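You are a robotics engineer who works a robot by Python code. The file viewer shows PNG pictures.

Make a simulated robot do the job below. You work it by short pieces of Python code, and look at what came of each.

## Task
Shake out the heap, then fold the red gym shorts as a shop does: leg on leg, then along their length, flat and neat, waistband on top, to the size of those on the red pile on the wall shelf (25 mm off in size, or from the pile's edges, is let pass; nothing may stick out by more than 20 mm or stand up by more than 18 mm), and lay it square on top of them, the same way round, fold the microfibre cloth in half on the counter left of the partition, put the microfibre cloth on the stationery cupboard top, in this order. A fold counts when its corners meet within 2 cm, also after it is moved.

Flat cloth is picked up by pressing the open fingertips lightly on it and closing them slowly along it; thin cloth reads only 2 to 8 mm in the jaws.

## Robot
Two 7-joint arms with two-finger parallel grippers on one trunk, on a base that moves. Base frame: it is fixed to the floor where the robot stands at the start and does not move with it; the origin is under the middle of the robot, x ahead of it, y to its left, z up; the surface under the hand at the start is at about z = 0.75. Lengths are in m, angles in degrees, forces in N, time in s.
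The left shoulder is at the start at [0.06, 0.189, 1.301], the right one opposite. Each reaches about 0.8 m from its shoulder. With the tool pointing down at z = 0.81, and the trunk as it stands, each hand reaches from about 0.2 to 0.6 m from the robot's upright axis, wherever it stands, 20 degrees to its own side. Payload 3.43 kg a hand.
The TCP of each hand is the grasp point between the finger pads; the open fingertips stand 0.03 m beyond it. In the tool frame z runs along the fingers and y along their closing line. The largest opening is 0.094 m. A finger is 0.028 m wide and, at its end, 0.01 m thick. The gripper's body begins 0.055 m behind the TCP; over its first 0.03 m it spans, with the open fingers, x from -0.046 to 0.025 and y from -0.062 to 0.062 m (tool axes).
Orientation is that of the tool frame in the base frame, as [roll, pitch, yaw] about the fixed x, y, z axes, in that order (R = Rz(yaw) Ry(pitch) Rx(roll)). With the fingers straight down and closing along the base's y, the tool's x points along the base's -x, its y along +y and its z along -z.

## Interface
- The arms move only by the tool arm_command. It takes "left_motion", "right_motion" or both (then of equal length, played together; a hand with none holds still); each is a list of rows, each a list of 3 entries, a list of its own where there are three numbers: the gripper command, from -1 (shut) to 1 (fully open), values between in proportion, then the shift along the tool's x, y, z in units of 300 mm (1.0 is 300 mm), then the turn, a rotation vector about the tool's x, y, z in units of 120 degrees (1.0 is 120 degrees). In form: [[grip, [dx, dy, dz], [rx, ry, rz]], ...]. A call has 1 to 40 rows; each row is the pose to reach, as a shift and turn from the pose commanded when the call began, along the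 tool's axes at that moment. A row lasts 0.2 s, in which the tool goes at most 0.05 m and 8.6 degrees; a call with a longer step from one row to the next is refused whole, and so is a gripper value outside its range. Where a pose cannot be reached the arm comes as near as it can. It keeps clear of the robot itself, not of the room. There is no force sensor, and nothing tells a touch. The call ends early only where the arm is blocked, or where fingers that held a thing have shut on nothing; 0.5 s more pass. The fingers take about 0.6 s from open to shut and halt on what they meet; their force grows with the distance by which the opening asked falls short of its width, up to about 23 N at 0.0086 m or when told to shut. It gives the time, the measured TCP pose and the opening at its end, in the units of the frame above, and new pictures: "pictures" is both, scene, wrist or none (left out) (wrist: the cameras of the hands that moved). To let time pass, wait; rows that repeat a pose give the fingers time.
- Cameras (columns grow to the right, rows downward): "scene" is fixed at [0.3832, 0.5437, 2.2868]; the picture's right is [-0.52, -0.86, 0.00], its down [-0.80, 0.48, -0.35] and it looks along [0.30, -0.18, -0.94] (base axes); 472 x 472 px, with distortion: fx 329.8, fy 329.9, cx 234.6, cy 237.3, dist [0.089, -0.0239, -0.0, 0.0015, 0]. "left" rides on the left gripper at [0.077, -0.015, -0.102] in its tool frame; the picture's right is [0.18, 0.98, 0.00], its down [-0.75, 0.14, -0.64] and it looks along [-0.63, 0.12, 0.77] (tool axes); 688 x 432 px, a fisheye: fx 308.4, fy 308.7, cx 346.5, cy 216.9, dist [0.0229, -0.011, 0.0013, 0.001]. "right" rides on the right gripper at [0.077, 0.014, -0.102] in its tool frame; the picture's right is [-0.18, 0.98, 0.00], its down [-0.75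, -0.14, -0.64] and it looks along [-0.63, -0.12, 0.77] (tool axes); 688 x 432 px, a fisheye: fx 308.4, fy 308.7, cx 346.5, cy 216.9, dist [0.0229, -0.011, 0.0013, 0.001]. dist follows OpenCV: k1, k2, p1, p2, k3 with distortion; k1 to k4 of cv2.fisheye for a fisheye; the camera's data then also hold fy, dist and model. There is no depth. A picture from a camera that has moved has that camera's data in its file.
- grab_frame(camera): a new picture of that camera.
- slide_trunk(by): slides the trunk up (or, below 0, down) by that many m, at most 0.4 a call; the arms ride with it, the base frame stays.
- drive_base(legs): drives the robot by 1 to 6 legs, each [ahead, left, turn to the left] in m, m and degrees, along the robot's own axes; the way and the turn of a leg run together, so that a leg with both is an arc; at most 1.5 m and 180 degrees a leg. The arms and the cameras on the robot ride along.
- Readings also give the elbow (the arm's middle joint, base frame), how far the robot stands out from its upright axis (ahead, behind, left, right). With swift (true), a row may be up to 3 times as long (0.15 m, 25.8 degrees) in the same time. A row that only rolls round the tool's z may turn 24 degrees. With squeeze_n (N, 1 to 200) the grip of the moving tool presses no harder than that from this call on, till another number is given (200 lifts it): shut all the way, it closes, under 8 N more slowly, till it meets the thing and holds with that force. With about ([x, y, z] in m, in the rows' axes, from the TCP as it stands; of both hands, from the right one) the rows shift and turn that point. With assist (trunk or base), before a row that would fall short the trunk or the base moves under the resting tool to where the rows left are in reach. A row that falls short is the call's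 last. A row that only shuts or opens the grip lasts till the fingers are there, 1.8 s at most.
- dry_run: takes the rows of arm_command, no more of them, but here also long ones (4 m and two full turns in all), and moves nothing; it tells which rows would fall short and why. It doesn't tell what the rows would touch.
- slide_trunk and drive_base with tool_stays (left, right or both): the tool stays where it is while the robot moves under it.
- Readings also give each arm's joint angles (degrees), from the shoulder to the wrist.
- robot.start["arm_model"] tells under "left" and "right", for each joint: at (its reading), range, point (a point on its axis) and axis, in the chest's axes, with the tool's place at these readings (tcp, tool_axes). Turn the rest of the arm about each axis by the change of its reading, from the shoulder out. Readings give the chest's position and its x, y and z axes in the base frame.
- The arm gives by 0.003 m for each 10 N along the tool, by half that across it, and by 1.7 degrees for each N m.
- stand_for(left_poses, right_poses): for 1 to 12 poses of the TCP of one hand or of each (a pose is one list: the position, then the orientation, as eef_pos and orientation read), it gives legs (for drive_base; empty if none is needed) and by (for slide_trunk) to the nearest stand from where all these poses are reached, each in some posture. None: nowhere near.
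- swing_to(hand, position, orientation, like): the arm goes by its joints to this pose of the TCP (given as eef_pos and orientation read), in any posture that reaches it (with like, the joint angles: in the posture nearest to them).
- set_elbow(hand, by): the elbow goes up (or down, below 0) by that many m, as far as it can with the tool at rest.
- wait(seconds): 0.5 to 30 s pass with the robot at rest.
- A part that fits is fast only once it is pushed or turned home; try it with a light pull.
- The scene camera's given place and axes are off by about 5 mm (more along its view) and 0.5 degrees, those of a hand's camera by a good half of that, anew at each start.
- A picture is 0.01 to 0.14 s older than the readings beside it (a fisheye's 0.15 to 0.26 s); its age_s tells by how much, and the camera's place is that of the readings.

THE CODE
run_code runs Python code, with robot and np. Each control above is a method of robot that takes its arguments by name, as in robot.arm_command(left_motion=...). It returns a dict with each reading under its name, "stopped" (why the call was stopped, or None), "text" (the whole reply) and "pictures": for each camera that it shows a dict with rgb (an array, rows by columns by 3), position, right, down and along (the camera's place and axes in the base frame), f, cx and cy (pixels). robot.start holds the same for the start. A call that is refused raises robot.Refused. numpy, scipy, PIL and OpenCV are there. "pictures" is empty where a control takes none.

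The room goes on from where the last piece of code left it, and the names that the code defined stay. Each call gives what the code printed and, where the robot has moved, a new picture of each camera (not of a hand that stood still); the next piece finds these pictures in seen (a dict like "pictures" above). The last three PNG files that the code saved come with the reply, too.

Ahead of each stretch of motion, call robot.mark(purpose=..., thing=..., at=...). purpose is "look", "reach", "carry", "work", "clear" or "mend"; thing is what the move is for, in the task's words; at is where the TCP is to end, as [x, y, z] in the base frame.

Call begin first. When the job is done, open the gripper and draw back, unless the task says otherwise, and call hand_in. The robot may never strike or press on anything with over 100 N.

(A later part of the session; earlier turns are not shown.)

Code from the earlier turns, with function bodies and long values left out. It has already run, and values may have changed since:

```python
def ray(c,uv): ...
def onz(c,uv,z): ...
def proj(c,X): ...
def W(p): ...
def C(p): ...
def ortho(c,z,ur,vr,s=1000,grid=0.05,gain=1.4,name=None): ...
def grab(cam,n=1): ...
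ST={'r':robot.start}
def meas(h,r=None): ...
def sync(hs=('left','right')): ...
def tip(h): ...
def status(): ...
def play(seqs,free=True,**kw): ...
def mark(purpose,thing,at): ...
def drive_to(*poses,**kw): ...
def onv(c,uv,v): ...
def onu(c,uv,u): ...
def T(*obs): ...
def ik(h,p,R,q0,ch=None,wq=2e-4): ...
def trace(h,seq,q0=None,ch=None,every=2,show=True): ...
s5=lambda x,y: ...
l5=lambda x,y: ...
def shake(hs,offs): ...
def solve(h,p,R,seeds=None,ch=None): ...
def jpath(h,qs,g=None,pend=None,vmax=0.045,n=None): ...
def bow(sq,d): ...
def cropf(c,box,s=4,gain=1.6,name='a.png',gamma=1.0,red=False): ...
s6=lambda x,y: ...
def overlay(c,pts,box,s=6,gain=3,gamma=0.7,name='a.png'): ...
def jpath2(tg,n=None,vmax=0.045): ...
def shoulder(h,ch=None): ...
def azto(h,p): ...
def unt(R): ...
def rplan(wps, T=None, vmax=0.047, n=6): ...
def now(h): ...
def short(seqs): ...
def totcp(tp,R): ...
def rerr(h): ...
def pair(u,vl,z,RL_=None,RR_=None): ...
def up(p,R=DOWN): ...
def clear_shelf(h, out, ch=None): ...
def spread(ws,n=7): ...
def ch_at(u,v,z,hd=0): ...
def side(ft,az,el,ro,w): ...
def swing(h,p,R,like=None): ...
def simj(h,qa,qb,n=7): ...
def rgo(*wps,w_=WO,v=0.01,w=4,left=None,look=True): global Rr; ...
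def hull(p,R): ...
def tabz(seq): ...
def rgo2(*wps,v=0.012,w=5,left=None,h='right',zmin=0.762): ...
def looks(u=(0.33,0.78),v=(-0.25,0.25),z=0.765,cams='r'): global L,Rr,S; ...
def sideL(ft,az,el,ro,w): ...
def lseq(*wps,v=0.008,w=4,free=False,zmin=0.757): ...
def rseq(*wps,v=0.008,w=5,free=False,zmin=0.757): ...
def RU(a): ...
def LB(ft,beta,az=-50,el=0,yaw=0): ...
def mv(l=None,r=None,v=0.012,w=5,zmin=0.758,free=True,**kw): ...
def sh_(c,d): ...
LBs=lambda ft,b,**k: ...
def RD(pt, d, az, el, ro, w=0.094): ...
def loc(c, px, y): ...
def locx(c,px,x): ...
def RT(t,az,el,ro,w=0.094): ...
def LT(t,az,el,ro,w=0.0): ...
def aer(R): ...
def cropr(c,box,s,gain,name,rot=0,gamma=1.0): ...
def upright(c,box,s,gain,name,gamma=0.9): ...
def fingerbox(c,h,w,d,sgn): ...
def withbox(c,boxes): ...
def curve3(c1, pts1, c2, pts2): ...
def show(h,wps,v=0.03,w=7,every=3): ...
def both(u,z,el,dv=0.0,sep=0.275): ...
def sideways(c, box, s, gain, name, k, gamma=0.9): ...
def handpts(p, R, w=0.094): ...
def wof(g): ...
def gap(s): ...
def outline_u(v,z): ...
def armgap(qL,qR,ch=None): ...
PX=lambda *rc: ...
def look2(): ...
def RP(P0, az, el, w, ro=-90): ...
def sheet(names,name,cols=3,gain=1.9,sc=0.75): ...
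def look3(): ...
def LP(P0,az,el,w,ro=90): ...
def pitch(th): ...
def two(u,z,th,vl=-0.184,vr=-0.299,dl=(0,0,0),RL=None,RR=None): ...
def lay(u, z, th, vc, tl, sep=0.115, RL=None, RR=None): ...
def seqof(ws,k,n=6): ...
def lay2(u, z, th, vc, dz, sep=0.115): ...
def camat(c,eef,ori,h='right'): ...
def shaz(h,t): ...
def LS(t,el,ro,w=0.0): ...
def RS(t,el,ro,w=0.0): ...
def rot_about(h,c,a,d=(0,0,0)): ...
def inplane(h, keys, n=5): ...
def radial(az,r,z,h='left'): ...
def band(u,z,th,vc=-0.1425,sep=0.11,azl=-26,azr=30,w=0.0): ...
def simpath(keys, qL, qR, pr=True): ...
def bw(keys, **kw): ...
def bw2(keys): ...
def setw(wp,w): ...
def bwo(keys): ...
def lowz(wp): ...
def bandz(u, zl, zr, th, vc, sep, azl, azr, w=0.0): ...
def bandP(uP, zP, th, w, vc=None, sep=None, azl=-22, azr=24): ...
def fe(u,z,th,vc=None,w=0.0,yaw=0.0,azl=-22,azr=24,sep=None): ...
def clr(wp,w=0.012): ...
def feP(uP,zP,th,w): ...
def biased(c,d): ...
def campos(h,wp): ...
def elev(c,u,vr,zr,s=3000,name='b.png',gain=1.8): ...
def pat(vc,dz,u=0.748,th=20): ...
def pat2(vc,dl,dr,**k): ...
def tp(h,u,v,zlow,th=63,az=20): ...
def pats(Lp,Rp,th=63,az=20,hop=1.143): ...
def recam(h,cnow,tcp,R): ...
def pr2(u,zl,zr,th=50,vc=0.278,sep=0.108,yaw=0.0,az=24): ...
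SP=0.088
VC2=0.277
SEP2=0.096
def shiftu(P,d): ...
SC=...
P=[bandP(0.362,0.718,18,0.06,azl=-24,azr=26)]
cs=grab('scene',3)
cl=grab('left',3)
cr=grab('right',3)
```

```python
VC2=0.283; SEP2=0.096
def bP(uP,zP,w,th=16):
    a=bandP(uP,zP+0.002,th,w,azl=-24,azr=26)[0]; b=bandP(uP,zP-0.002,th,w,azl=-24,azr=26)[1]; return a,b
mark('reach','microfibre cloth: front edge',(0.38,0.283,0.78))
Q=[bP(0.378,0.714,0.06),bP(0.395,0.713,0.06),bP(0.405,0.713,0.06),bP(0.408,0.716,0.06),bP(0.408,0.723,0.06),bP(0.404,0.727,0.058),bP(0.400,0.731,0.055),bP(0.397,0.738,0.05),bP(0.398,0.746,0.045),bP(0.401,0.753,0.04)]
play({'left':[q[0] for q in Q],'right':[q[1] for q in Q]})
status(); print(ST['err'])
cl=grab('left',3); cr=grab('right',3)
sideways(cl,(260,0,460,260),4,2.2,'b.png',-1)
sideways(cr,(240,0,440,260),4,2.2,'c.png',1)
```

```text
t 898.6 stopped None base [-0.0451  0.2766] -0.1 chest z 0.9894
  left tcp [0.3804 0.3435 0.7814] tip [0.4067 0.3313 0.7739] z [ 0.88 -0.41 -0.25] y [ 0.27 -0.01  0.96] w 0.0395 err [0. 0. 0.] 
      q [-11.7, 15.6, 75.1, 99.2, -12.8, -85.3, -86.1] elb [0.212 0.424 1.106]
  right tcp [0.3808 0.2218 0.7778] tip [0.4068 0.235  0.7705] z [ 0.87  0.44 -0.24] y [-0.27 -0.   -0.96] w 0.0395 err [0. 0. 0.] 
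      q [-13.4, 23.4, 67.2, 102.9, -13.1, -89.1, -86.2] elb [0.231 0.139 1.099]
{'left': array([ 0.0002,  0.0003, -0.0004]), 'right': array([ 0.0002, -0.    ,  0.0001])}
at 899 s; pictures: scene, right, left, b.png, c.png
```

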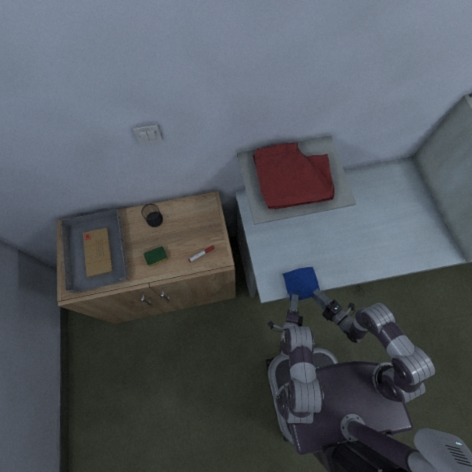

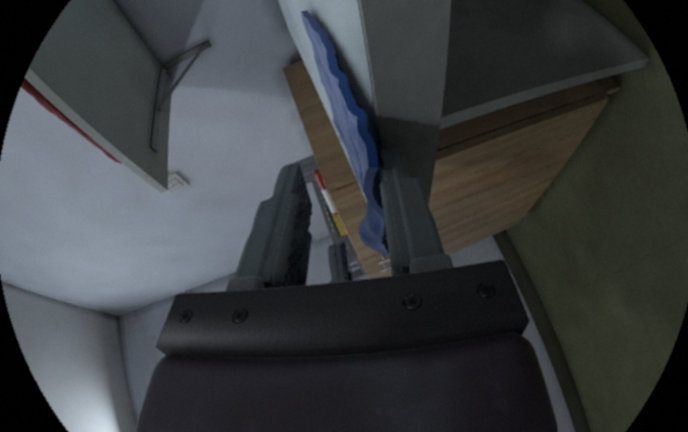

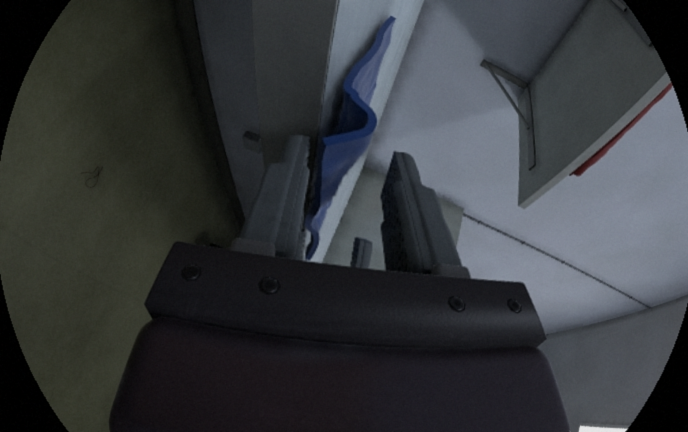

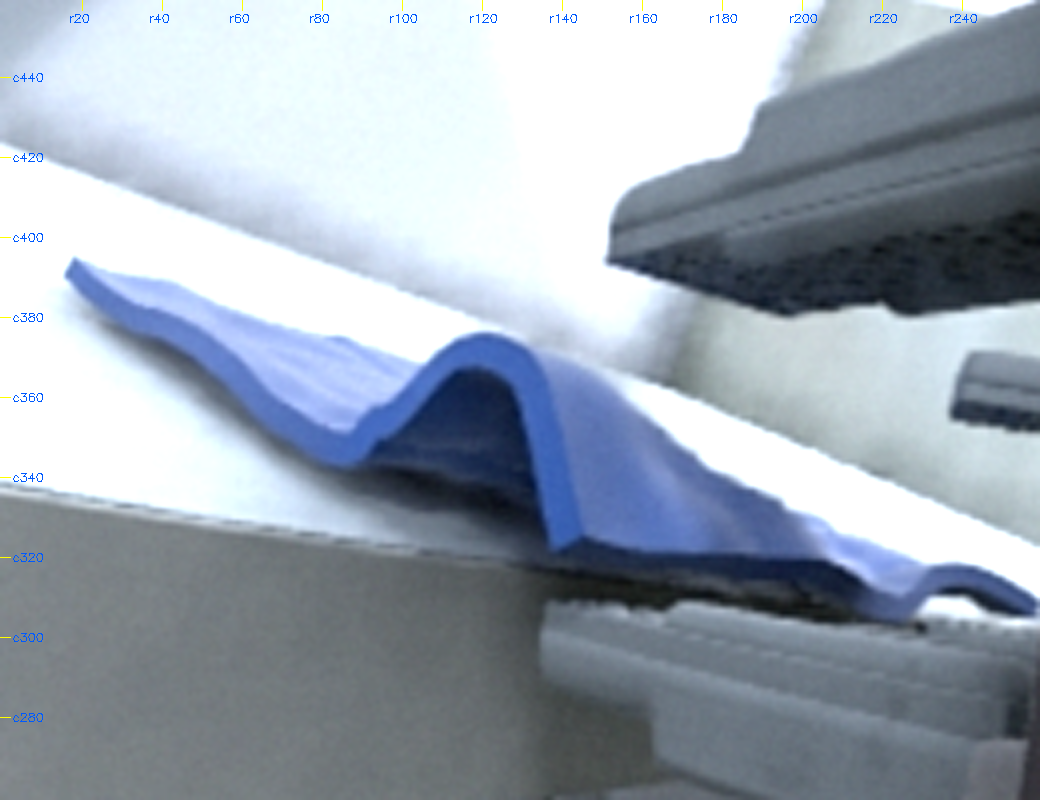

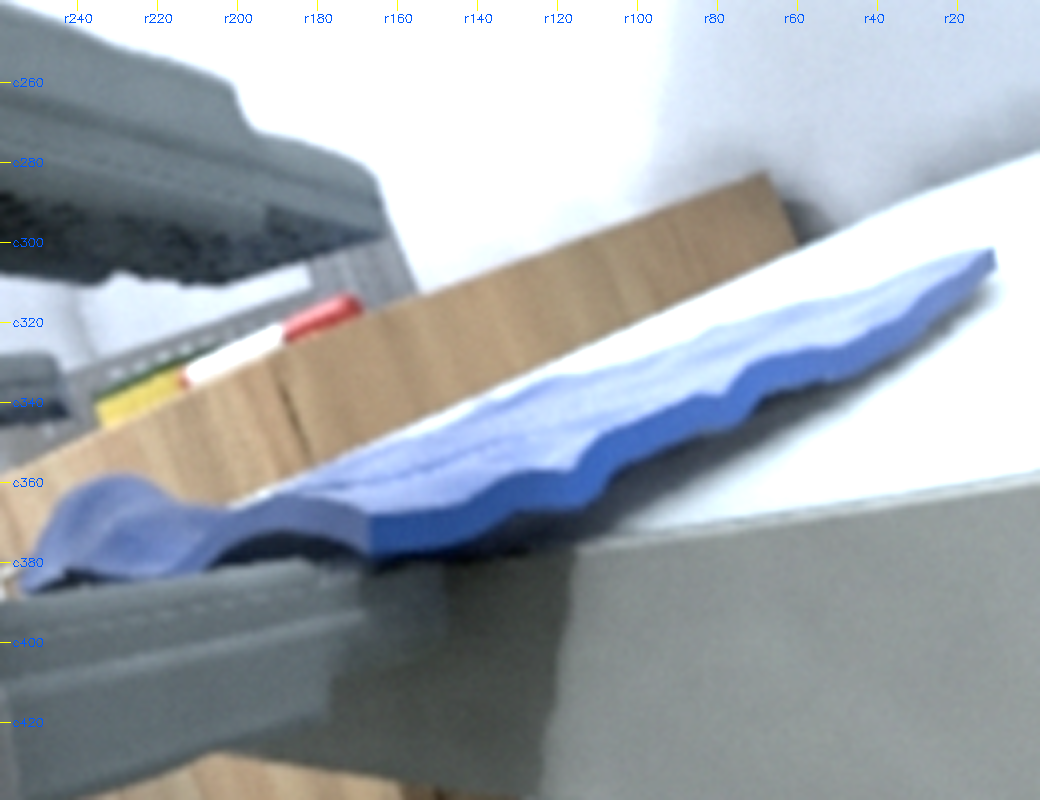

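```python
print('near L',T((cl,(324,143)),(cr,(387,254))))
print('hump L',T((cl,(375,121)),(cr,(359,229))))
print('near R',np.round(C(onz(cr,(375,166),0.7555)),3),np.round(onv(cr,(373,166),0.208),3))
cs=grab('scene',6)
ortho(biased(cs,(0.006,0.01,0)),0.757,(0.33,0.58),(0.15,0.40),s=3400,name='a.png',gain=1.8)
for h,c_ in (('left',cl),('right',cr)):
    p,R=meas(h); t=p+R[:,2]*0.03
    low=-R[:,1] if R[2,1]>0 else R[:,1]
    pts=[t+low*0.02+R[:,0]*sx*0.014-R[:,2]*d for d in (0,0.01,0.02) for sx in (-1,1)]
    print(h,np.round(pts,3).tolist()); print(np.round(proj(c_,W(np.array(pts)) if False else np.array([W(q) for q in pts]))))
```

```text
near L (array([0.394 , 0.3574, 0.7622]), [0.002, 0.002])
hump L (array([0.4222, 0.3521, 0.7766]), [0.0025, 0.0025])
near R [[0.408 0.246 0.756]] [[0.385 0.208 0.763]]
left [[0.396, 0.319, 0.756], [0.407, 0.344, 0.753], [0.387, 0.323, 0.759], [0.398, 0.348, 0.756], [0.378, 0.327, 0.761], [0.389, 0.352, 0.758]]
[[303. 183.]
 [310. 134.]
 [301. 195.]
 [307. 144.]
 [298. 207.]
 [305. 155.]]
right [[0.395, 0.248, 0.753], [0.407, 0.222, 0.75], [0.387, 0.243, 0.755], [0.399, 0.218, 0.752], [0.378, 0.239, 0.758], [0.39, 0.214, 0.754]]
[[389. 184.]
 [383. 136.]
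 [391. 196.]
 [385. 145.]
 [394. 208.]
 [388. 156.]]
at 899 s; pictures: a.png
```

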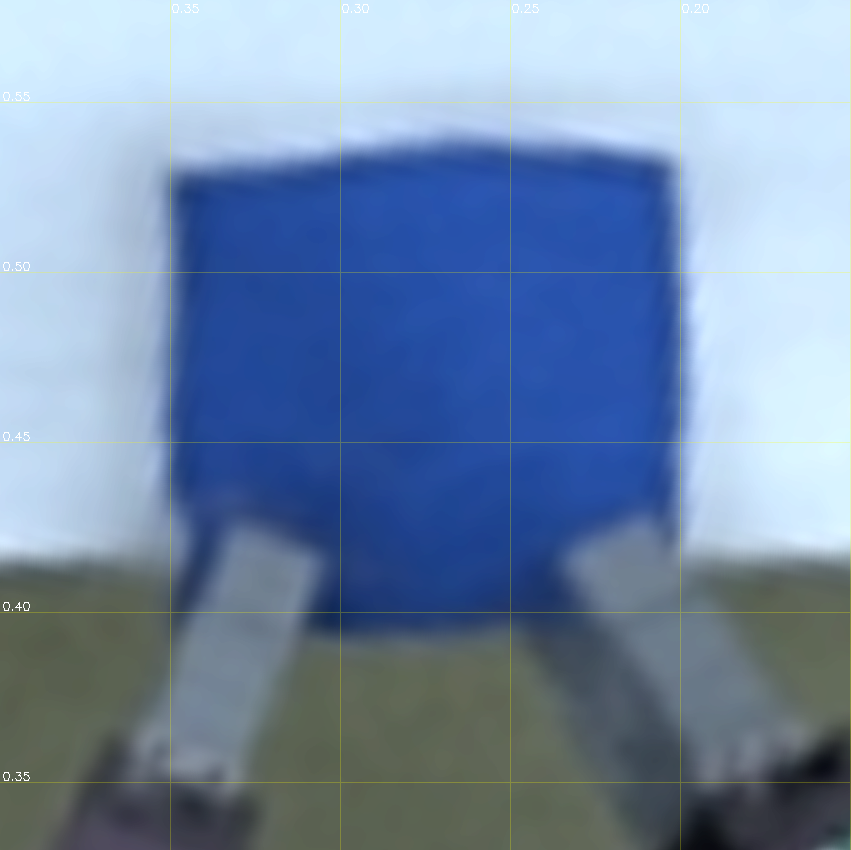

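```python
Lq=[bP(0.395,0.753,0.04),bP(0.389,0.753,0.04),bP(0.390,0.752,0.04),bP(0.397,0.751,0.04),bP(0.403,0.751,0.038),bP(0.407,0.751,0.036)]
Rq=[bP(0.401,0.753,0.04),bP(0.401,0.753,0.04),bP(0.401,0.753,0.04),bP(0.403,0.752,0.04),bP(0.405,0.752,0.038),bP(0.407,0.752,0.036)]
play({'left':[q[0] for q in Lq],'right':[q[1] for q in Rq]})
status(); print(ST['err'])
cl=grab('left',3); cr=grab('right',3)
sideways(cl,(260,0,460,260),4,2.2,'b.png',-1)
sideways(cr,(240,0,440,260),4,2.2,'c.png',1)
```

```text
t 900.3 stopped None base [-0.0451  0.2766] -0.1 chest z 0.9895
  left tcp [0.385  0.343  0.7783] tip [0.4114 0.3309 0.7708] z [ 0.88 -0.4  -0.25] y [0.28 0.   0.96] w 0.0357 err [0. 0. 0.] 
      q [-11.9, 16.7, 74.9, 97.9, -12.3, -84.9, -85.3] elb [0.214 0.423 1.103]
  right tcp [0.3856 0.2211 0.7748] tip [0.4115 0.2343 0.7673] z [ 0.86  0.44 -0.25] y [-0.28 -0.   -0.96] w 0.0357 err [0. 0. 0.] 
      q [-12.8, 24.1, 66.6, 102.0, -13.7, -87.9, -85.8] elb [0.233 0.137 1.098]
{'left': array([-0.0006, -0.0002,  0.0004]), 'right': array([-0.0004, -0.0007,  0.0001])}
at 900 s; pictures: scene, right, left, b.png, c.png
```

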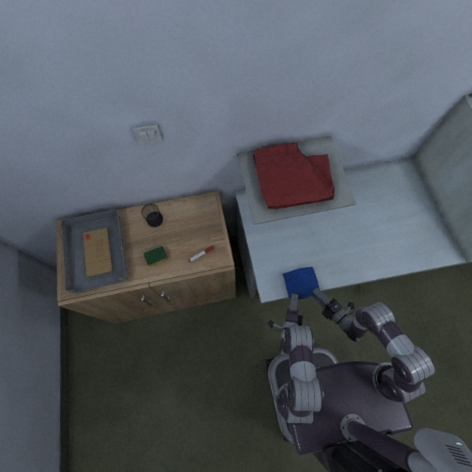

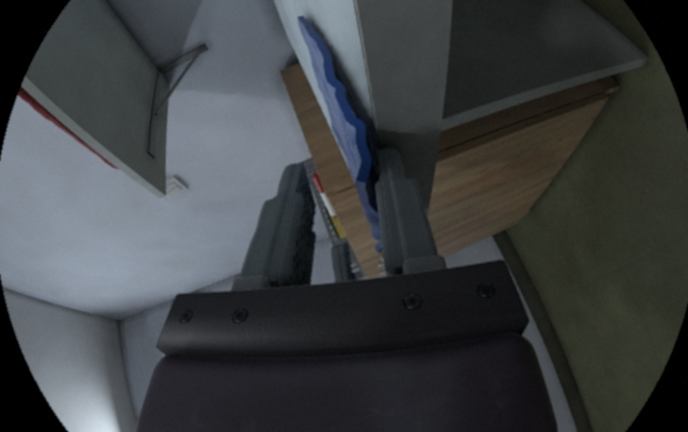

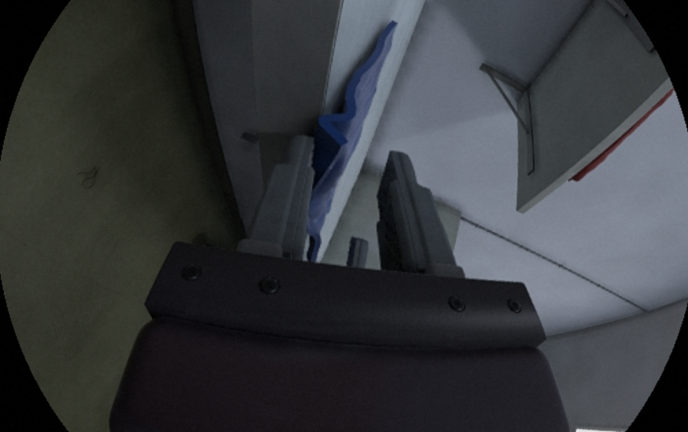

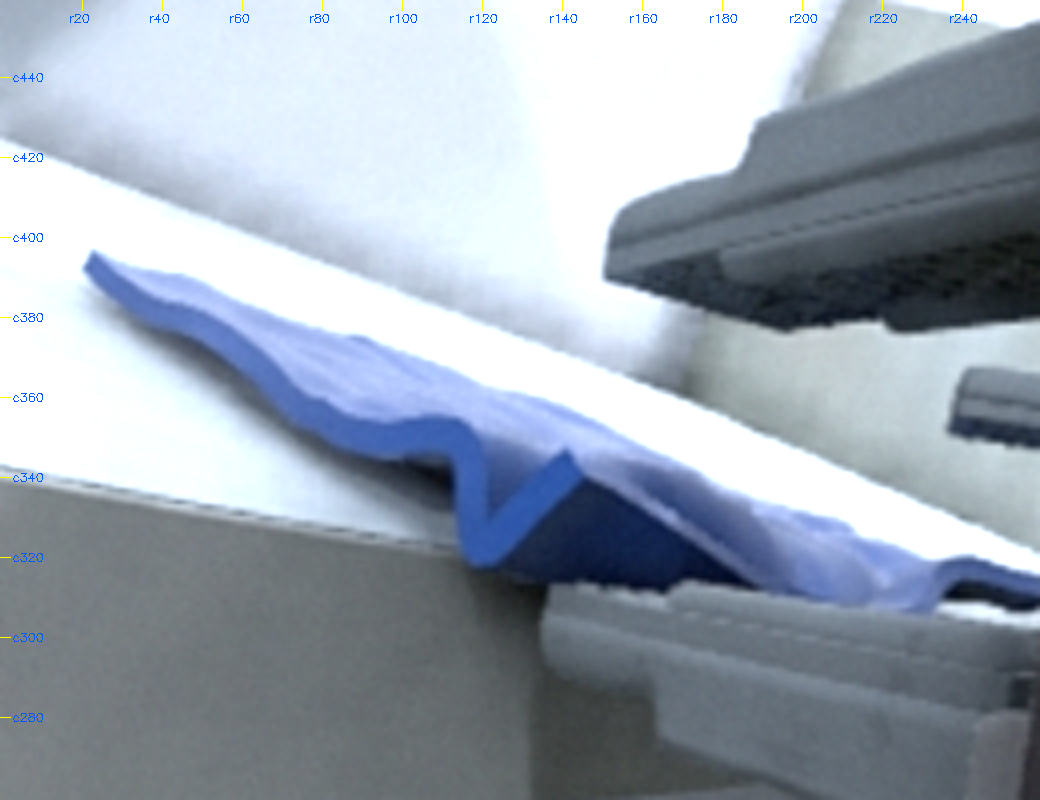

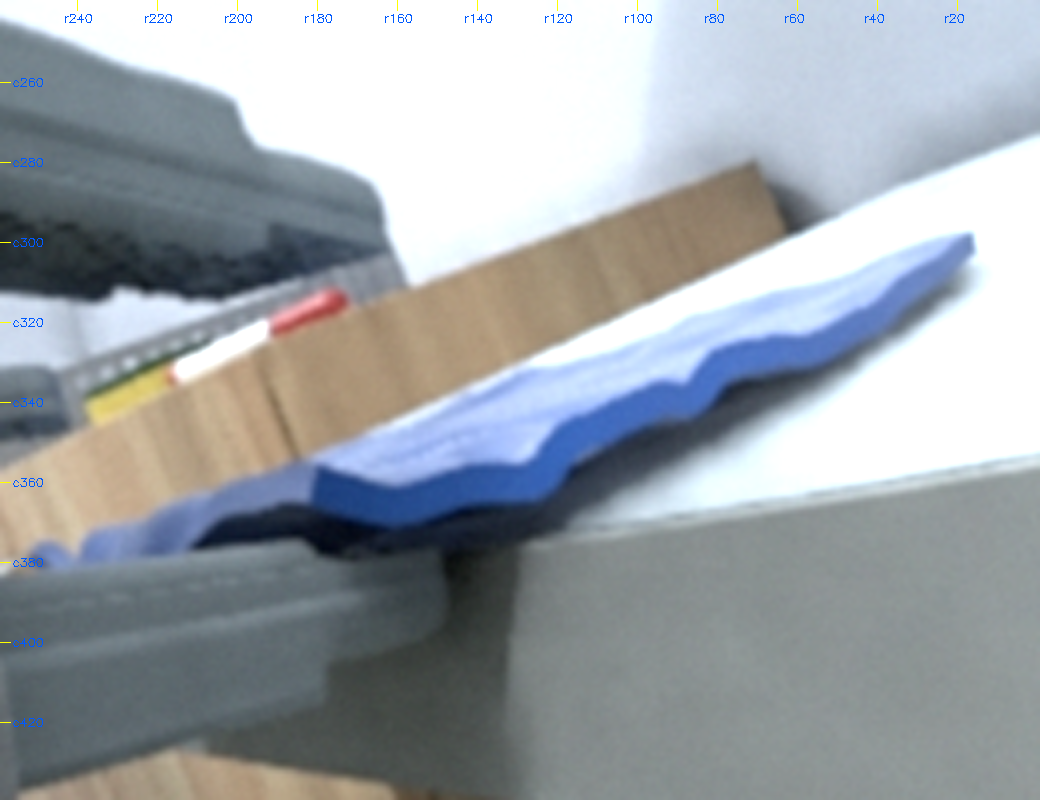

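```python
def bPs(uP,zP,w,th=16):
    t=np.radians(th); ww=max(w,0.003)
    a=band(uP+np.sin(t)*ww/2,zP+0.002+np.cos(t)*ww/2,th,vc=VC2,sep=SEP2,azl=-24,azr=26,w=w)[0]
    b=band(uP+np.sin(t)*ww/2,zP-0.002+np.cos(t)*ww/2,th,vc=VC2,sep=SEP2,azl=-24,azr=26,w=w)[1]
    return a,b
Q=[bPs(0.407,0.755,0.028),bPs(0.407,0.757,0.019),bPs(0.407,0.758,0.012),bPs(0.407,0.759,0.0),bPs(0.407,0.759,0.0)]
play({'left':[q[0] for q in Q],'right':[q[1] for q in Q]})
status(); print(ST['err'])
cs=grab('scene',6); cl=grab('left',3); cr=grab('right',3)
ortho(biased(cs,(0.006,0.01,0)),0.757,(0.33,0.58),(0.15,0.40),s=3400,name='a.png',gain=1.8)
sideways(cl,(260,0,460,260),4,2.2,'b.png',-1)
sideways(cr,(240,0,440,260),4,2.2,'c.png',1)
```

```text
t 901.8 stopped None base [-0.0451  0.2766] -0.1 chest z 0.9895
  left tcp [0.3813 0.3434 0.7698] tip [0.4076 0.3311 0.7622] z [ 0.88 -0.41 -0.25] y [0.28 0.   0.96] w 0.0034 err [0. 0. 0.] 
      q [-11.6, 18.2, 75.8, 96.7, -13.0, -85.8, -85.6] elb [0.216 0.424 1.095]
  right tcp [0.3813 0.2221 0.7657] tip [0.4073 0.2353 0.7583] z [ 0.86  0.44 -0.25] y [-0.27 -0.   -0.96] w 0.0038 err [0. 0. 0.] 
      q [-13.4, 26.0, 67.8, 100.4, -13.1, -89.6, -86.3] elb [0.235 0.139 1.088]
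{'left': array([ 0.0002,  0.0002, -0.0002]), 'right': array([-0.0002,  0.0003, -0.0002])}
at 902 s; pictures: scene, right, left, a.png, b.png, c.png
```

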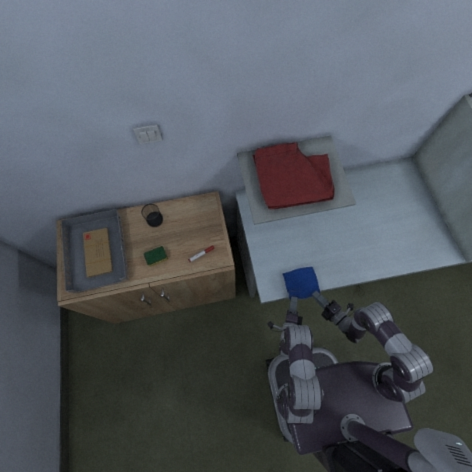

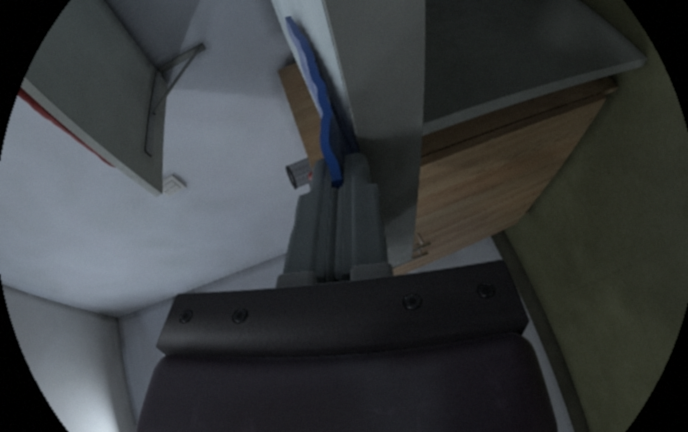

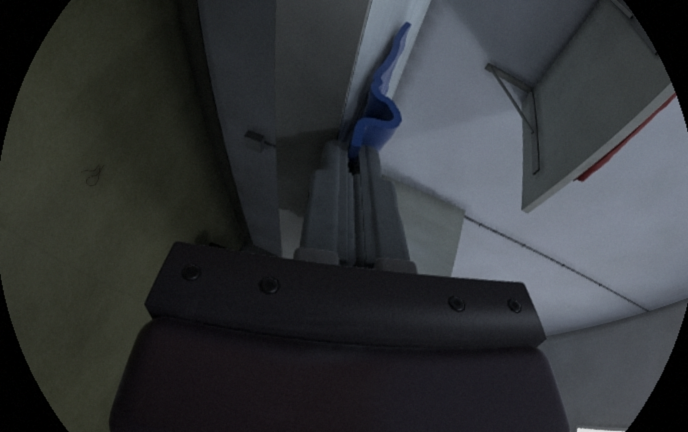

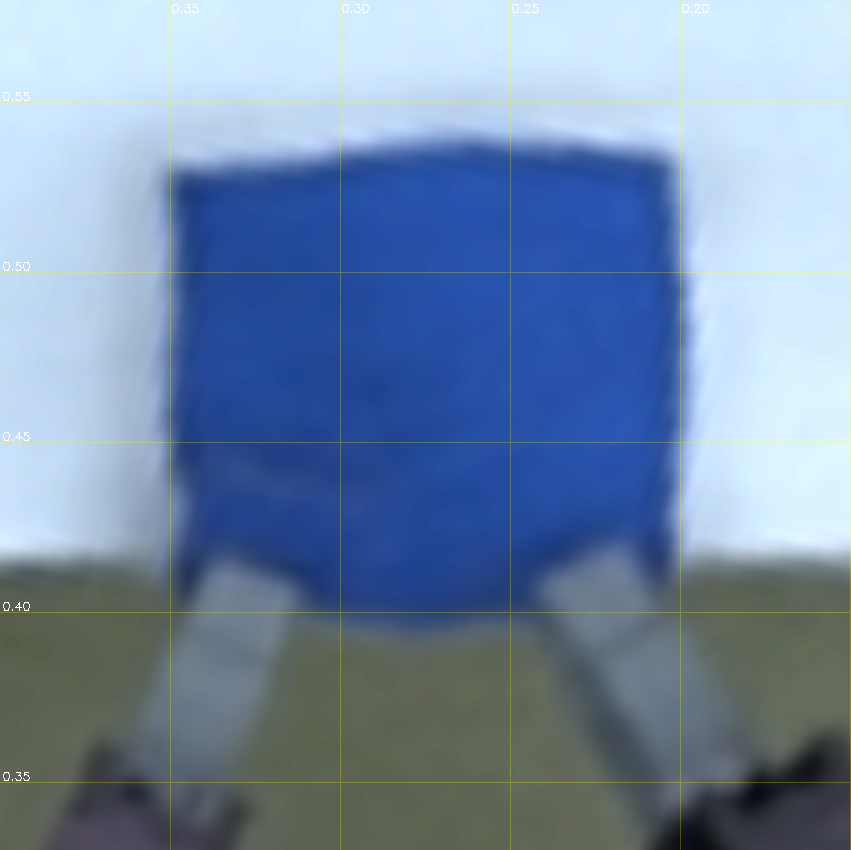

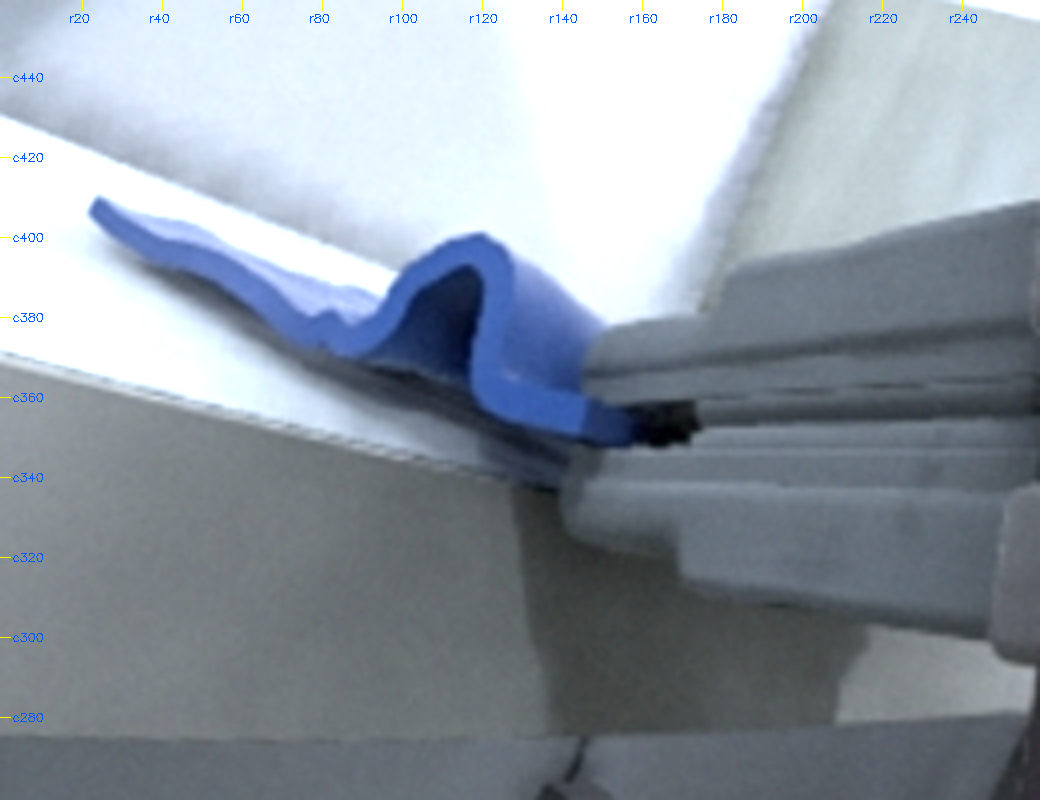

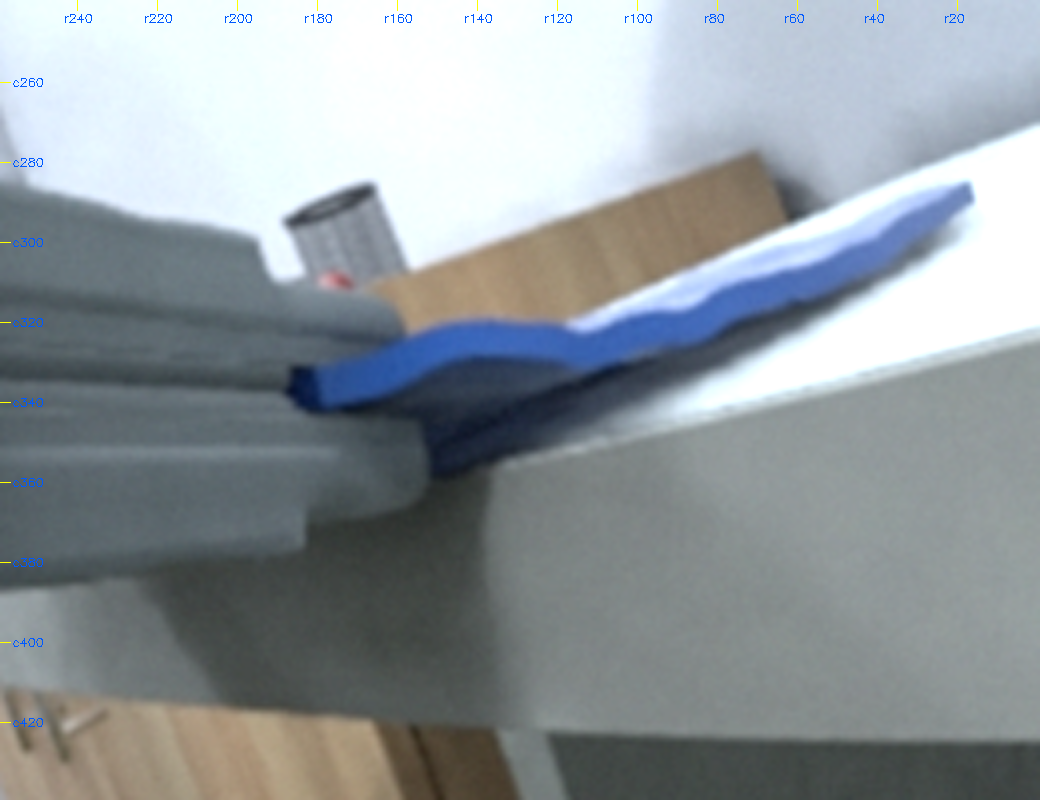

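```python
def bf(u,z,th,w=0.0,dl=0.0,dr=0.0,vc=None):
    vc=VC2 if vc is None else vc
    a=band(u+dl,z+0.002,th,vc=vc,sep=SEP2,azl=-24,azr=26,w=w)[0]; b=band(u+dr,z-0.002,th,vc=vc,sep=SEP2,azl=-24,azr=26,w=w)[1]
    return a,b
mark('work','microfibre cloth: fold in half',(0.487,0.283,0.835))
P=[bf(0.408,0.776,24),bf(0.42,0.797,38),bf(0.44,0.812,54),bf(0.465,0.816,72),bf(0.488,0.805,86)]
mv(l=[p[0] for p in P],r=[p[1] for p in P],v=0.009,w=5,zmin=0.758)
status()
cs=grab('scene',4); cl=grab('left',3); cr=grab('right',3)
ortho(biased(cs,(0.006,0.01,0)),0.757,(0.36,0.61),(0.15,0.40),s=3400,name='a.png',gain=1.8)
```

```text
w 0.0034 0.0038 qL [-5.0, 47.6, -7.7, 96.9, -144.4, -42.5, 67.4] qR [-5.6, 48.7, -7.4, 96.3, -140.8, -42.9, 65.6] tabz 0.855
t 905.4 stopped None base [-0.0451  0.2766] -0.1 chest z 0.9894
  left tcp [0.486  0.3432 0.8341] tip [0.488  0.3312 0.8067] z [ 0.07 -0.4  -0.91] y [ 1.   -0.    0.08] w 0.0034 err [0. 0. 0.] 
      q [-5.0, 47.6, -7.7, 96.9, -144.4, -42.5, 67.4] elb [0.26  0.444 1.197]
  right tcp [0.486  0.2219 0.8292] tip [0.4878 0.235  0.8023] z [ 0.06  0.44 -0.9 ] y [-1.    0.   -0.07] w 0.0038 err [0. 0. 0.] 
      q [-5.6, 48.7, -7.4, 96.3, -140.8, -42.9, 65.6] elb [0.264 0.111 1.191]
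at 905 s; pictures: scene, right, left, a.png
```

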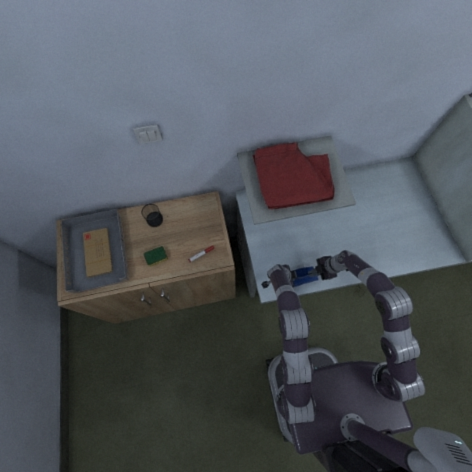

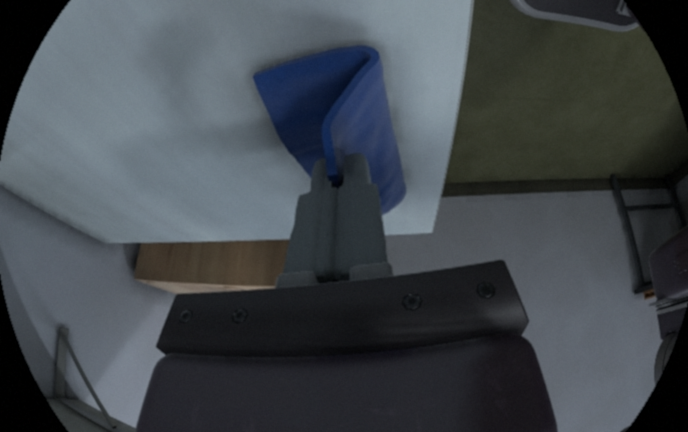

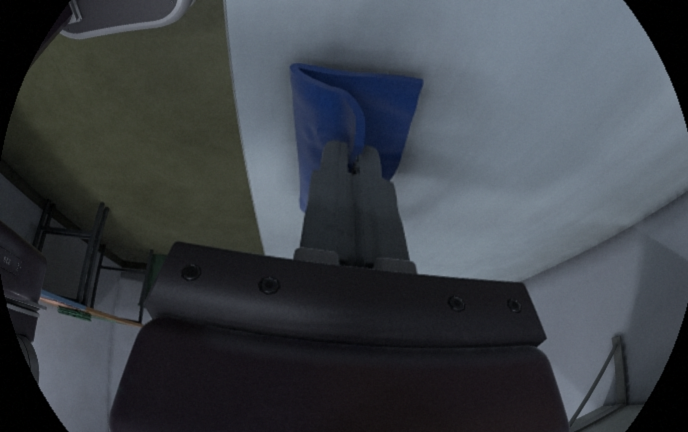

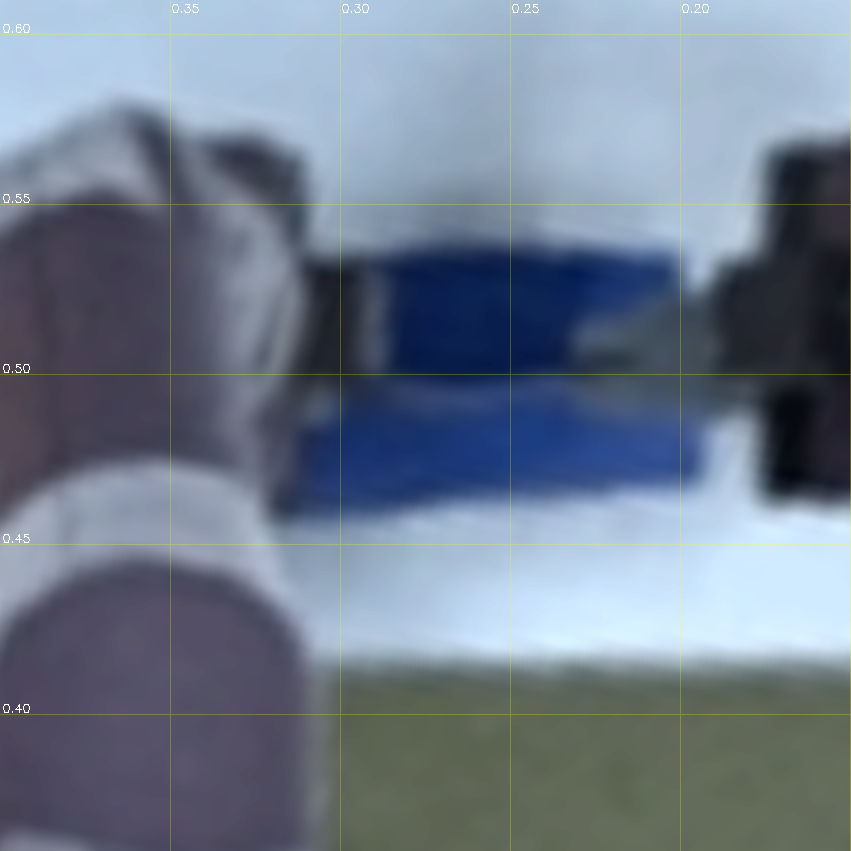

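```python
print('far L',np.round(C(onz(cl,(423,80),0.759)),4),'far R',np.round(C(onz(cr,(253,76),0.753)),4))
print('fold L',np.round(C(onz(cl,(291,67),0.762)),4),'fold R',np.round(C(onz(cr,(379,53),0.756)),4))
def onplane(c,px,p0,n):
    o=C(np.array(c['position'])); d=C(np.array(ray(c,px)).reshape(-1)[-3:]) if False else None
    a=C(onz(c,px,0.70))[0]; d=a-o; t=((p0-o)@n)/(d@n); return o+t*d
for h,c_,px in (('left',cl,(356,148)),('right',cr,(335,178))):
    p,R=meas(h); q=onplane(c_,px,p,R[:,1]); print(h,'held corner',np.round(q,4),'tip',np.round(tip(h),4))
cropf(cl,(280,50,440,220),s=5,gain=2.2,name='b.png'); cropf(cr,(240,35,420,220),s=5,gain=2.2,name='c.png')
```

```text
far L [[0.5257 0.3561 0.759 ]] far R [[0.5337 0.2063 0.753 ]]
fold L [[0.4543 0.3544 0.762 ]] fold R [[0.4651 0.2033 0.756 ]]
left held corner [0.4878 0.3523 0.8111] tip [0.488  0.3312 0.8067]
right held corner [0.4859 0.1985 0.8298] tip [0.4878 0.235  0.8023]
at 905 s; pictures: b.png, c.png
```

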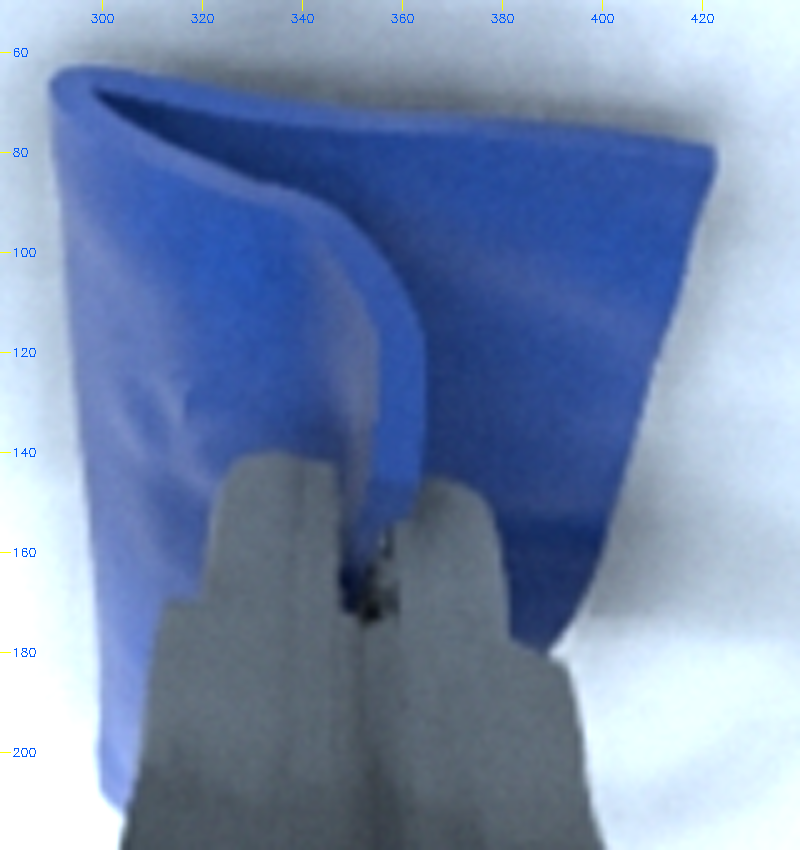

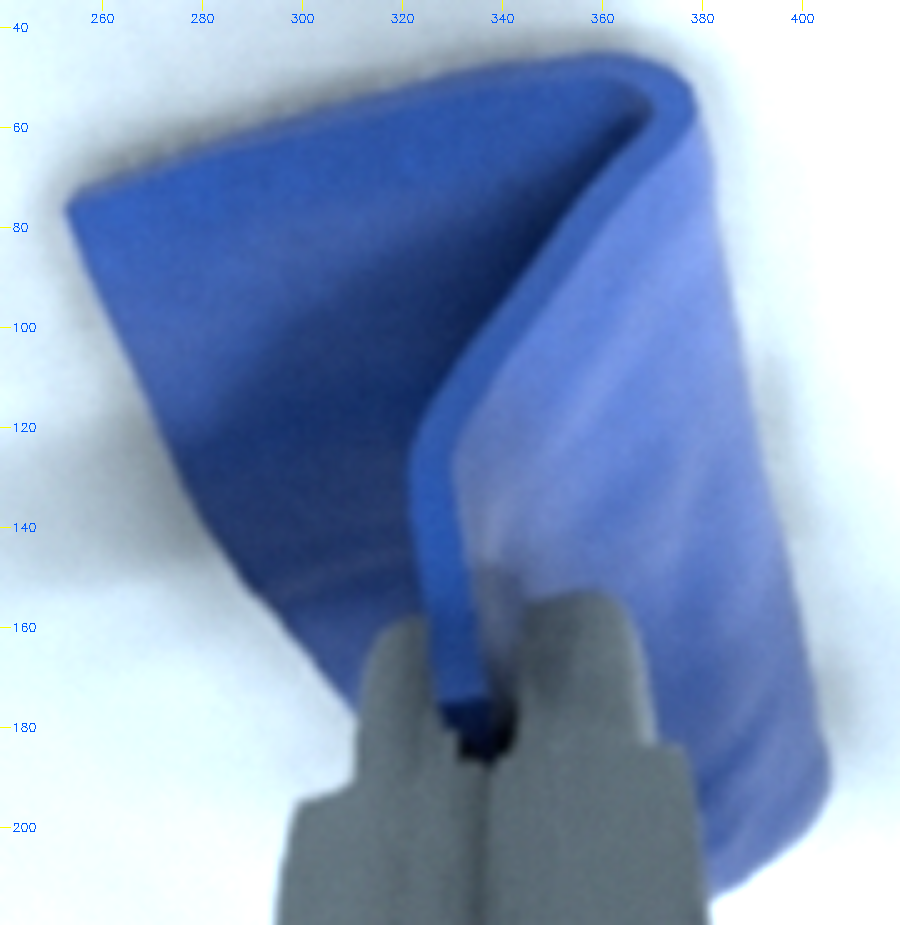

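```python
mark('work','microfibre cloth: fold in half',(0.52,0.283,0.797))
P=[bf(0.501,0.792,93,dl=0.001),bf(0.510,0.779,98,dl=0.002,dr=-0.001),bf(0.514,0.771,100,dl=0.002,dr=-0.001)]
R_=[bf(0.519,0.771,100,w=0.014,dl=0.002,dr=-0.001),bf(0.526,0.773,98,w=0.026,dl=0.002,dr=-0.001),bf(0.533,0.778,95,w=0.028,dl=0.002),bf(0.536,0.79,90,w=0.028),bf(0.53,0.81,82,w=0.028)]
show('left',[p[0] for p in P+R_]); show('right',[p[1] for p in P+R_])
```

```text
left rows 7 short []
0 [  -5.   51.   -9.   93. -147.  -46.   71.] err 0.000 0.0 elb [0.27 0.44 1.18] wr [0.49 0.43 1.02]
3 [  -4.   68.  -12.   68. -153.  -65.   82.] err 0.000 0.0 elb [0.31 0.44 1.11] wr [0.56 0.43 0.99]
6 [  -5.   53.   -9.   88. -145.  -44.   69.] err 0.000 0.0 elb [0.28 0.44 1.18] wr [0.5  0.43 1.02]
shelf 0.135
right rows 6 short []
0 [  -5.   53.   -8.   91. -144.  -48.   70.] err 0.000 0.0 elb [0.28 0.11 1.18] wr [0.49 0.13 1.01]
3 [  -5.   66.  -12.   72. -149.  -59.   78.] err 0.000 0.0 elb [0.31 0.11 1.12] wr [0.55 0.13 0.99]
5 [  -5.   53.   -9.   88. -142.  -44.   66.] err 0.000 0.0 elb [0.28 0.11 1.17] wr [0.5  0.13 1.02]
shelf 0.143
at 905 s; pictures: scene
```

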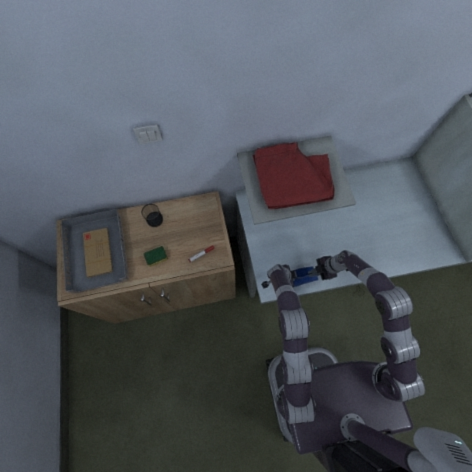

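```python
mv(l=[p[0] for p in P],r=[p[1] for p in P],v=0.008,w=4,zmin=0.758)
status(); print(ST['err'])
cl=grab('left',3); cr=grab('right',3)
cropf(cl,(220,50,440,240),s=4.5,gain=2.2,name='b.png'); cropf(cr,(260,50,480,240),s=4.5,gain=2.2,name='c.png')
```

```text
w 0.0034 0.0038 qL [-4.1, 66.9, -11.6, 69.9, -152.5, -65.6, 82.1] qR [-4.7, 66.7, -11.1, 71.3, -149.8, -64.0, 80.8] tabz 0.822
t 907.3 stopped None base [-0.0451  0.2766] -0.1 chest z 0.9895
  left tcp [0.5204 0.3422 0.8002] tip [0.5156 0.33   0.7733] z [-0.16 -0.41 -0.9 ] y [ 0.98 -0.   -0.17] w 0.0034 err [0. 0. 0.] 
      q [-4.1, 66.9, -11.6, 69.9, -152.5, -65.6, 82.1] elb [0.31  0.444 1.114]
  right tcp [0.5175 0.2221 0.7956] tip [0.5129 0.2353 0.7691] z [-0.16  0.44 -0.88] y [-0.99 -0.    0.17] w 0.0038 err [0. 0. 0.] 
      q [-4.7, 66.7, -11.1, 71.3, -149.8, -64.0, 80.8] elb [0.31  0.112 1.114]
{'left': array([-0.0004, -0.001 ,  0.0002]), 'right': array([-0.0001,  0.0003,  0.    ])}
at 907 s; pictures: scene, right, left, b.png, c.png
```

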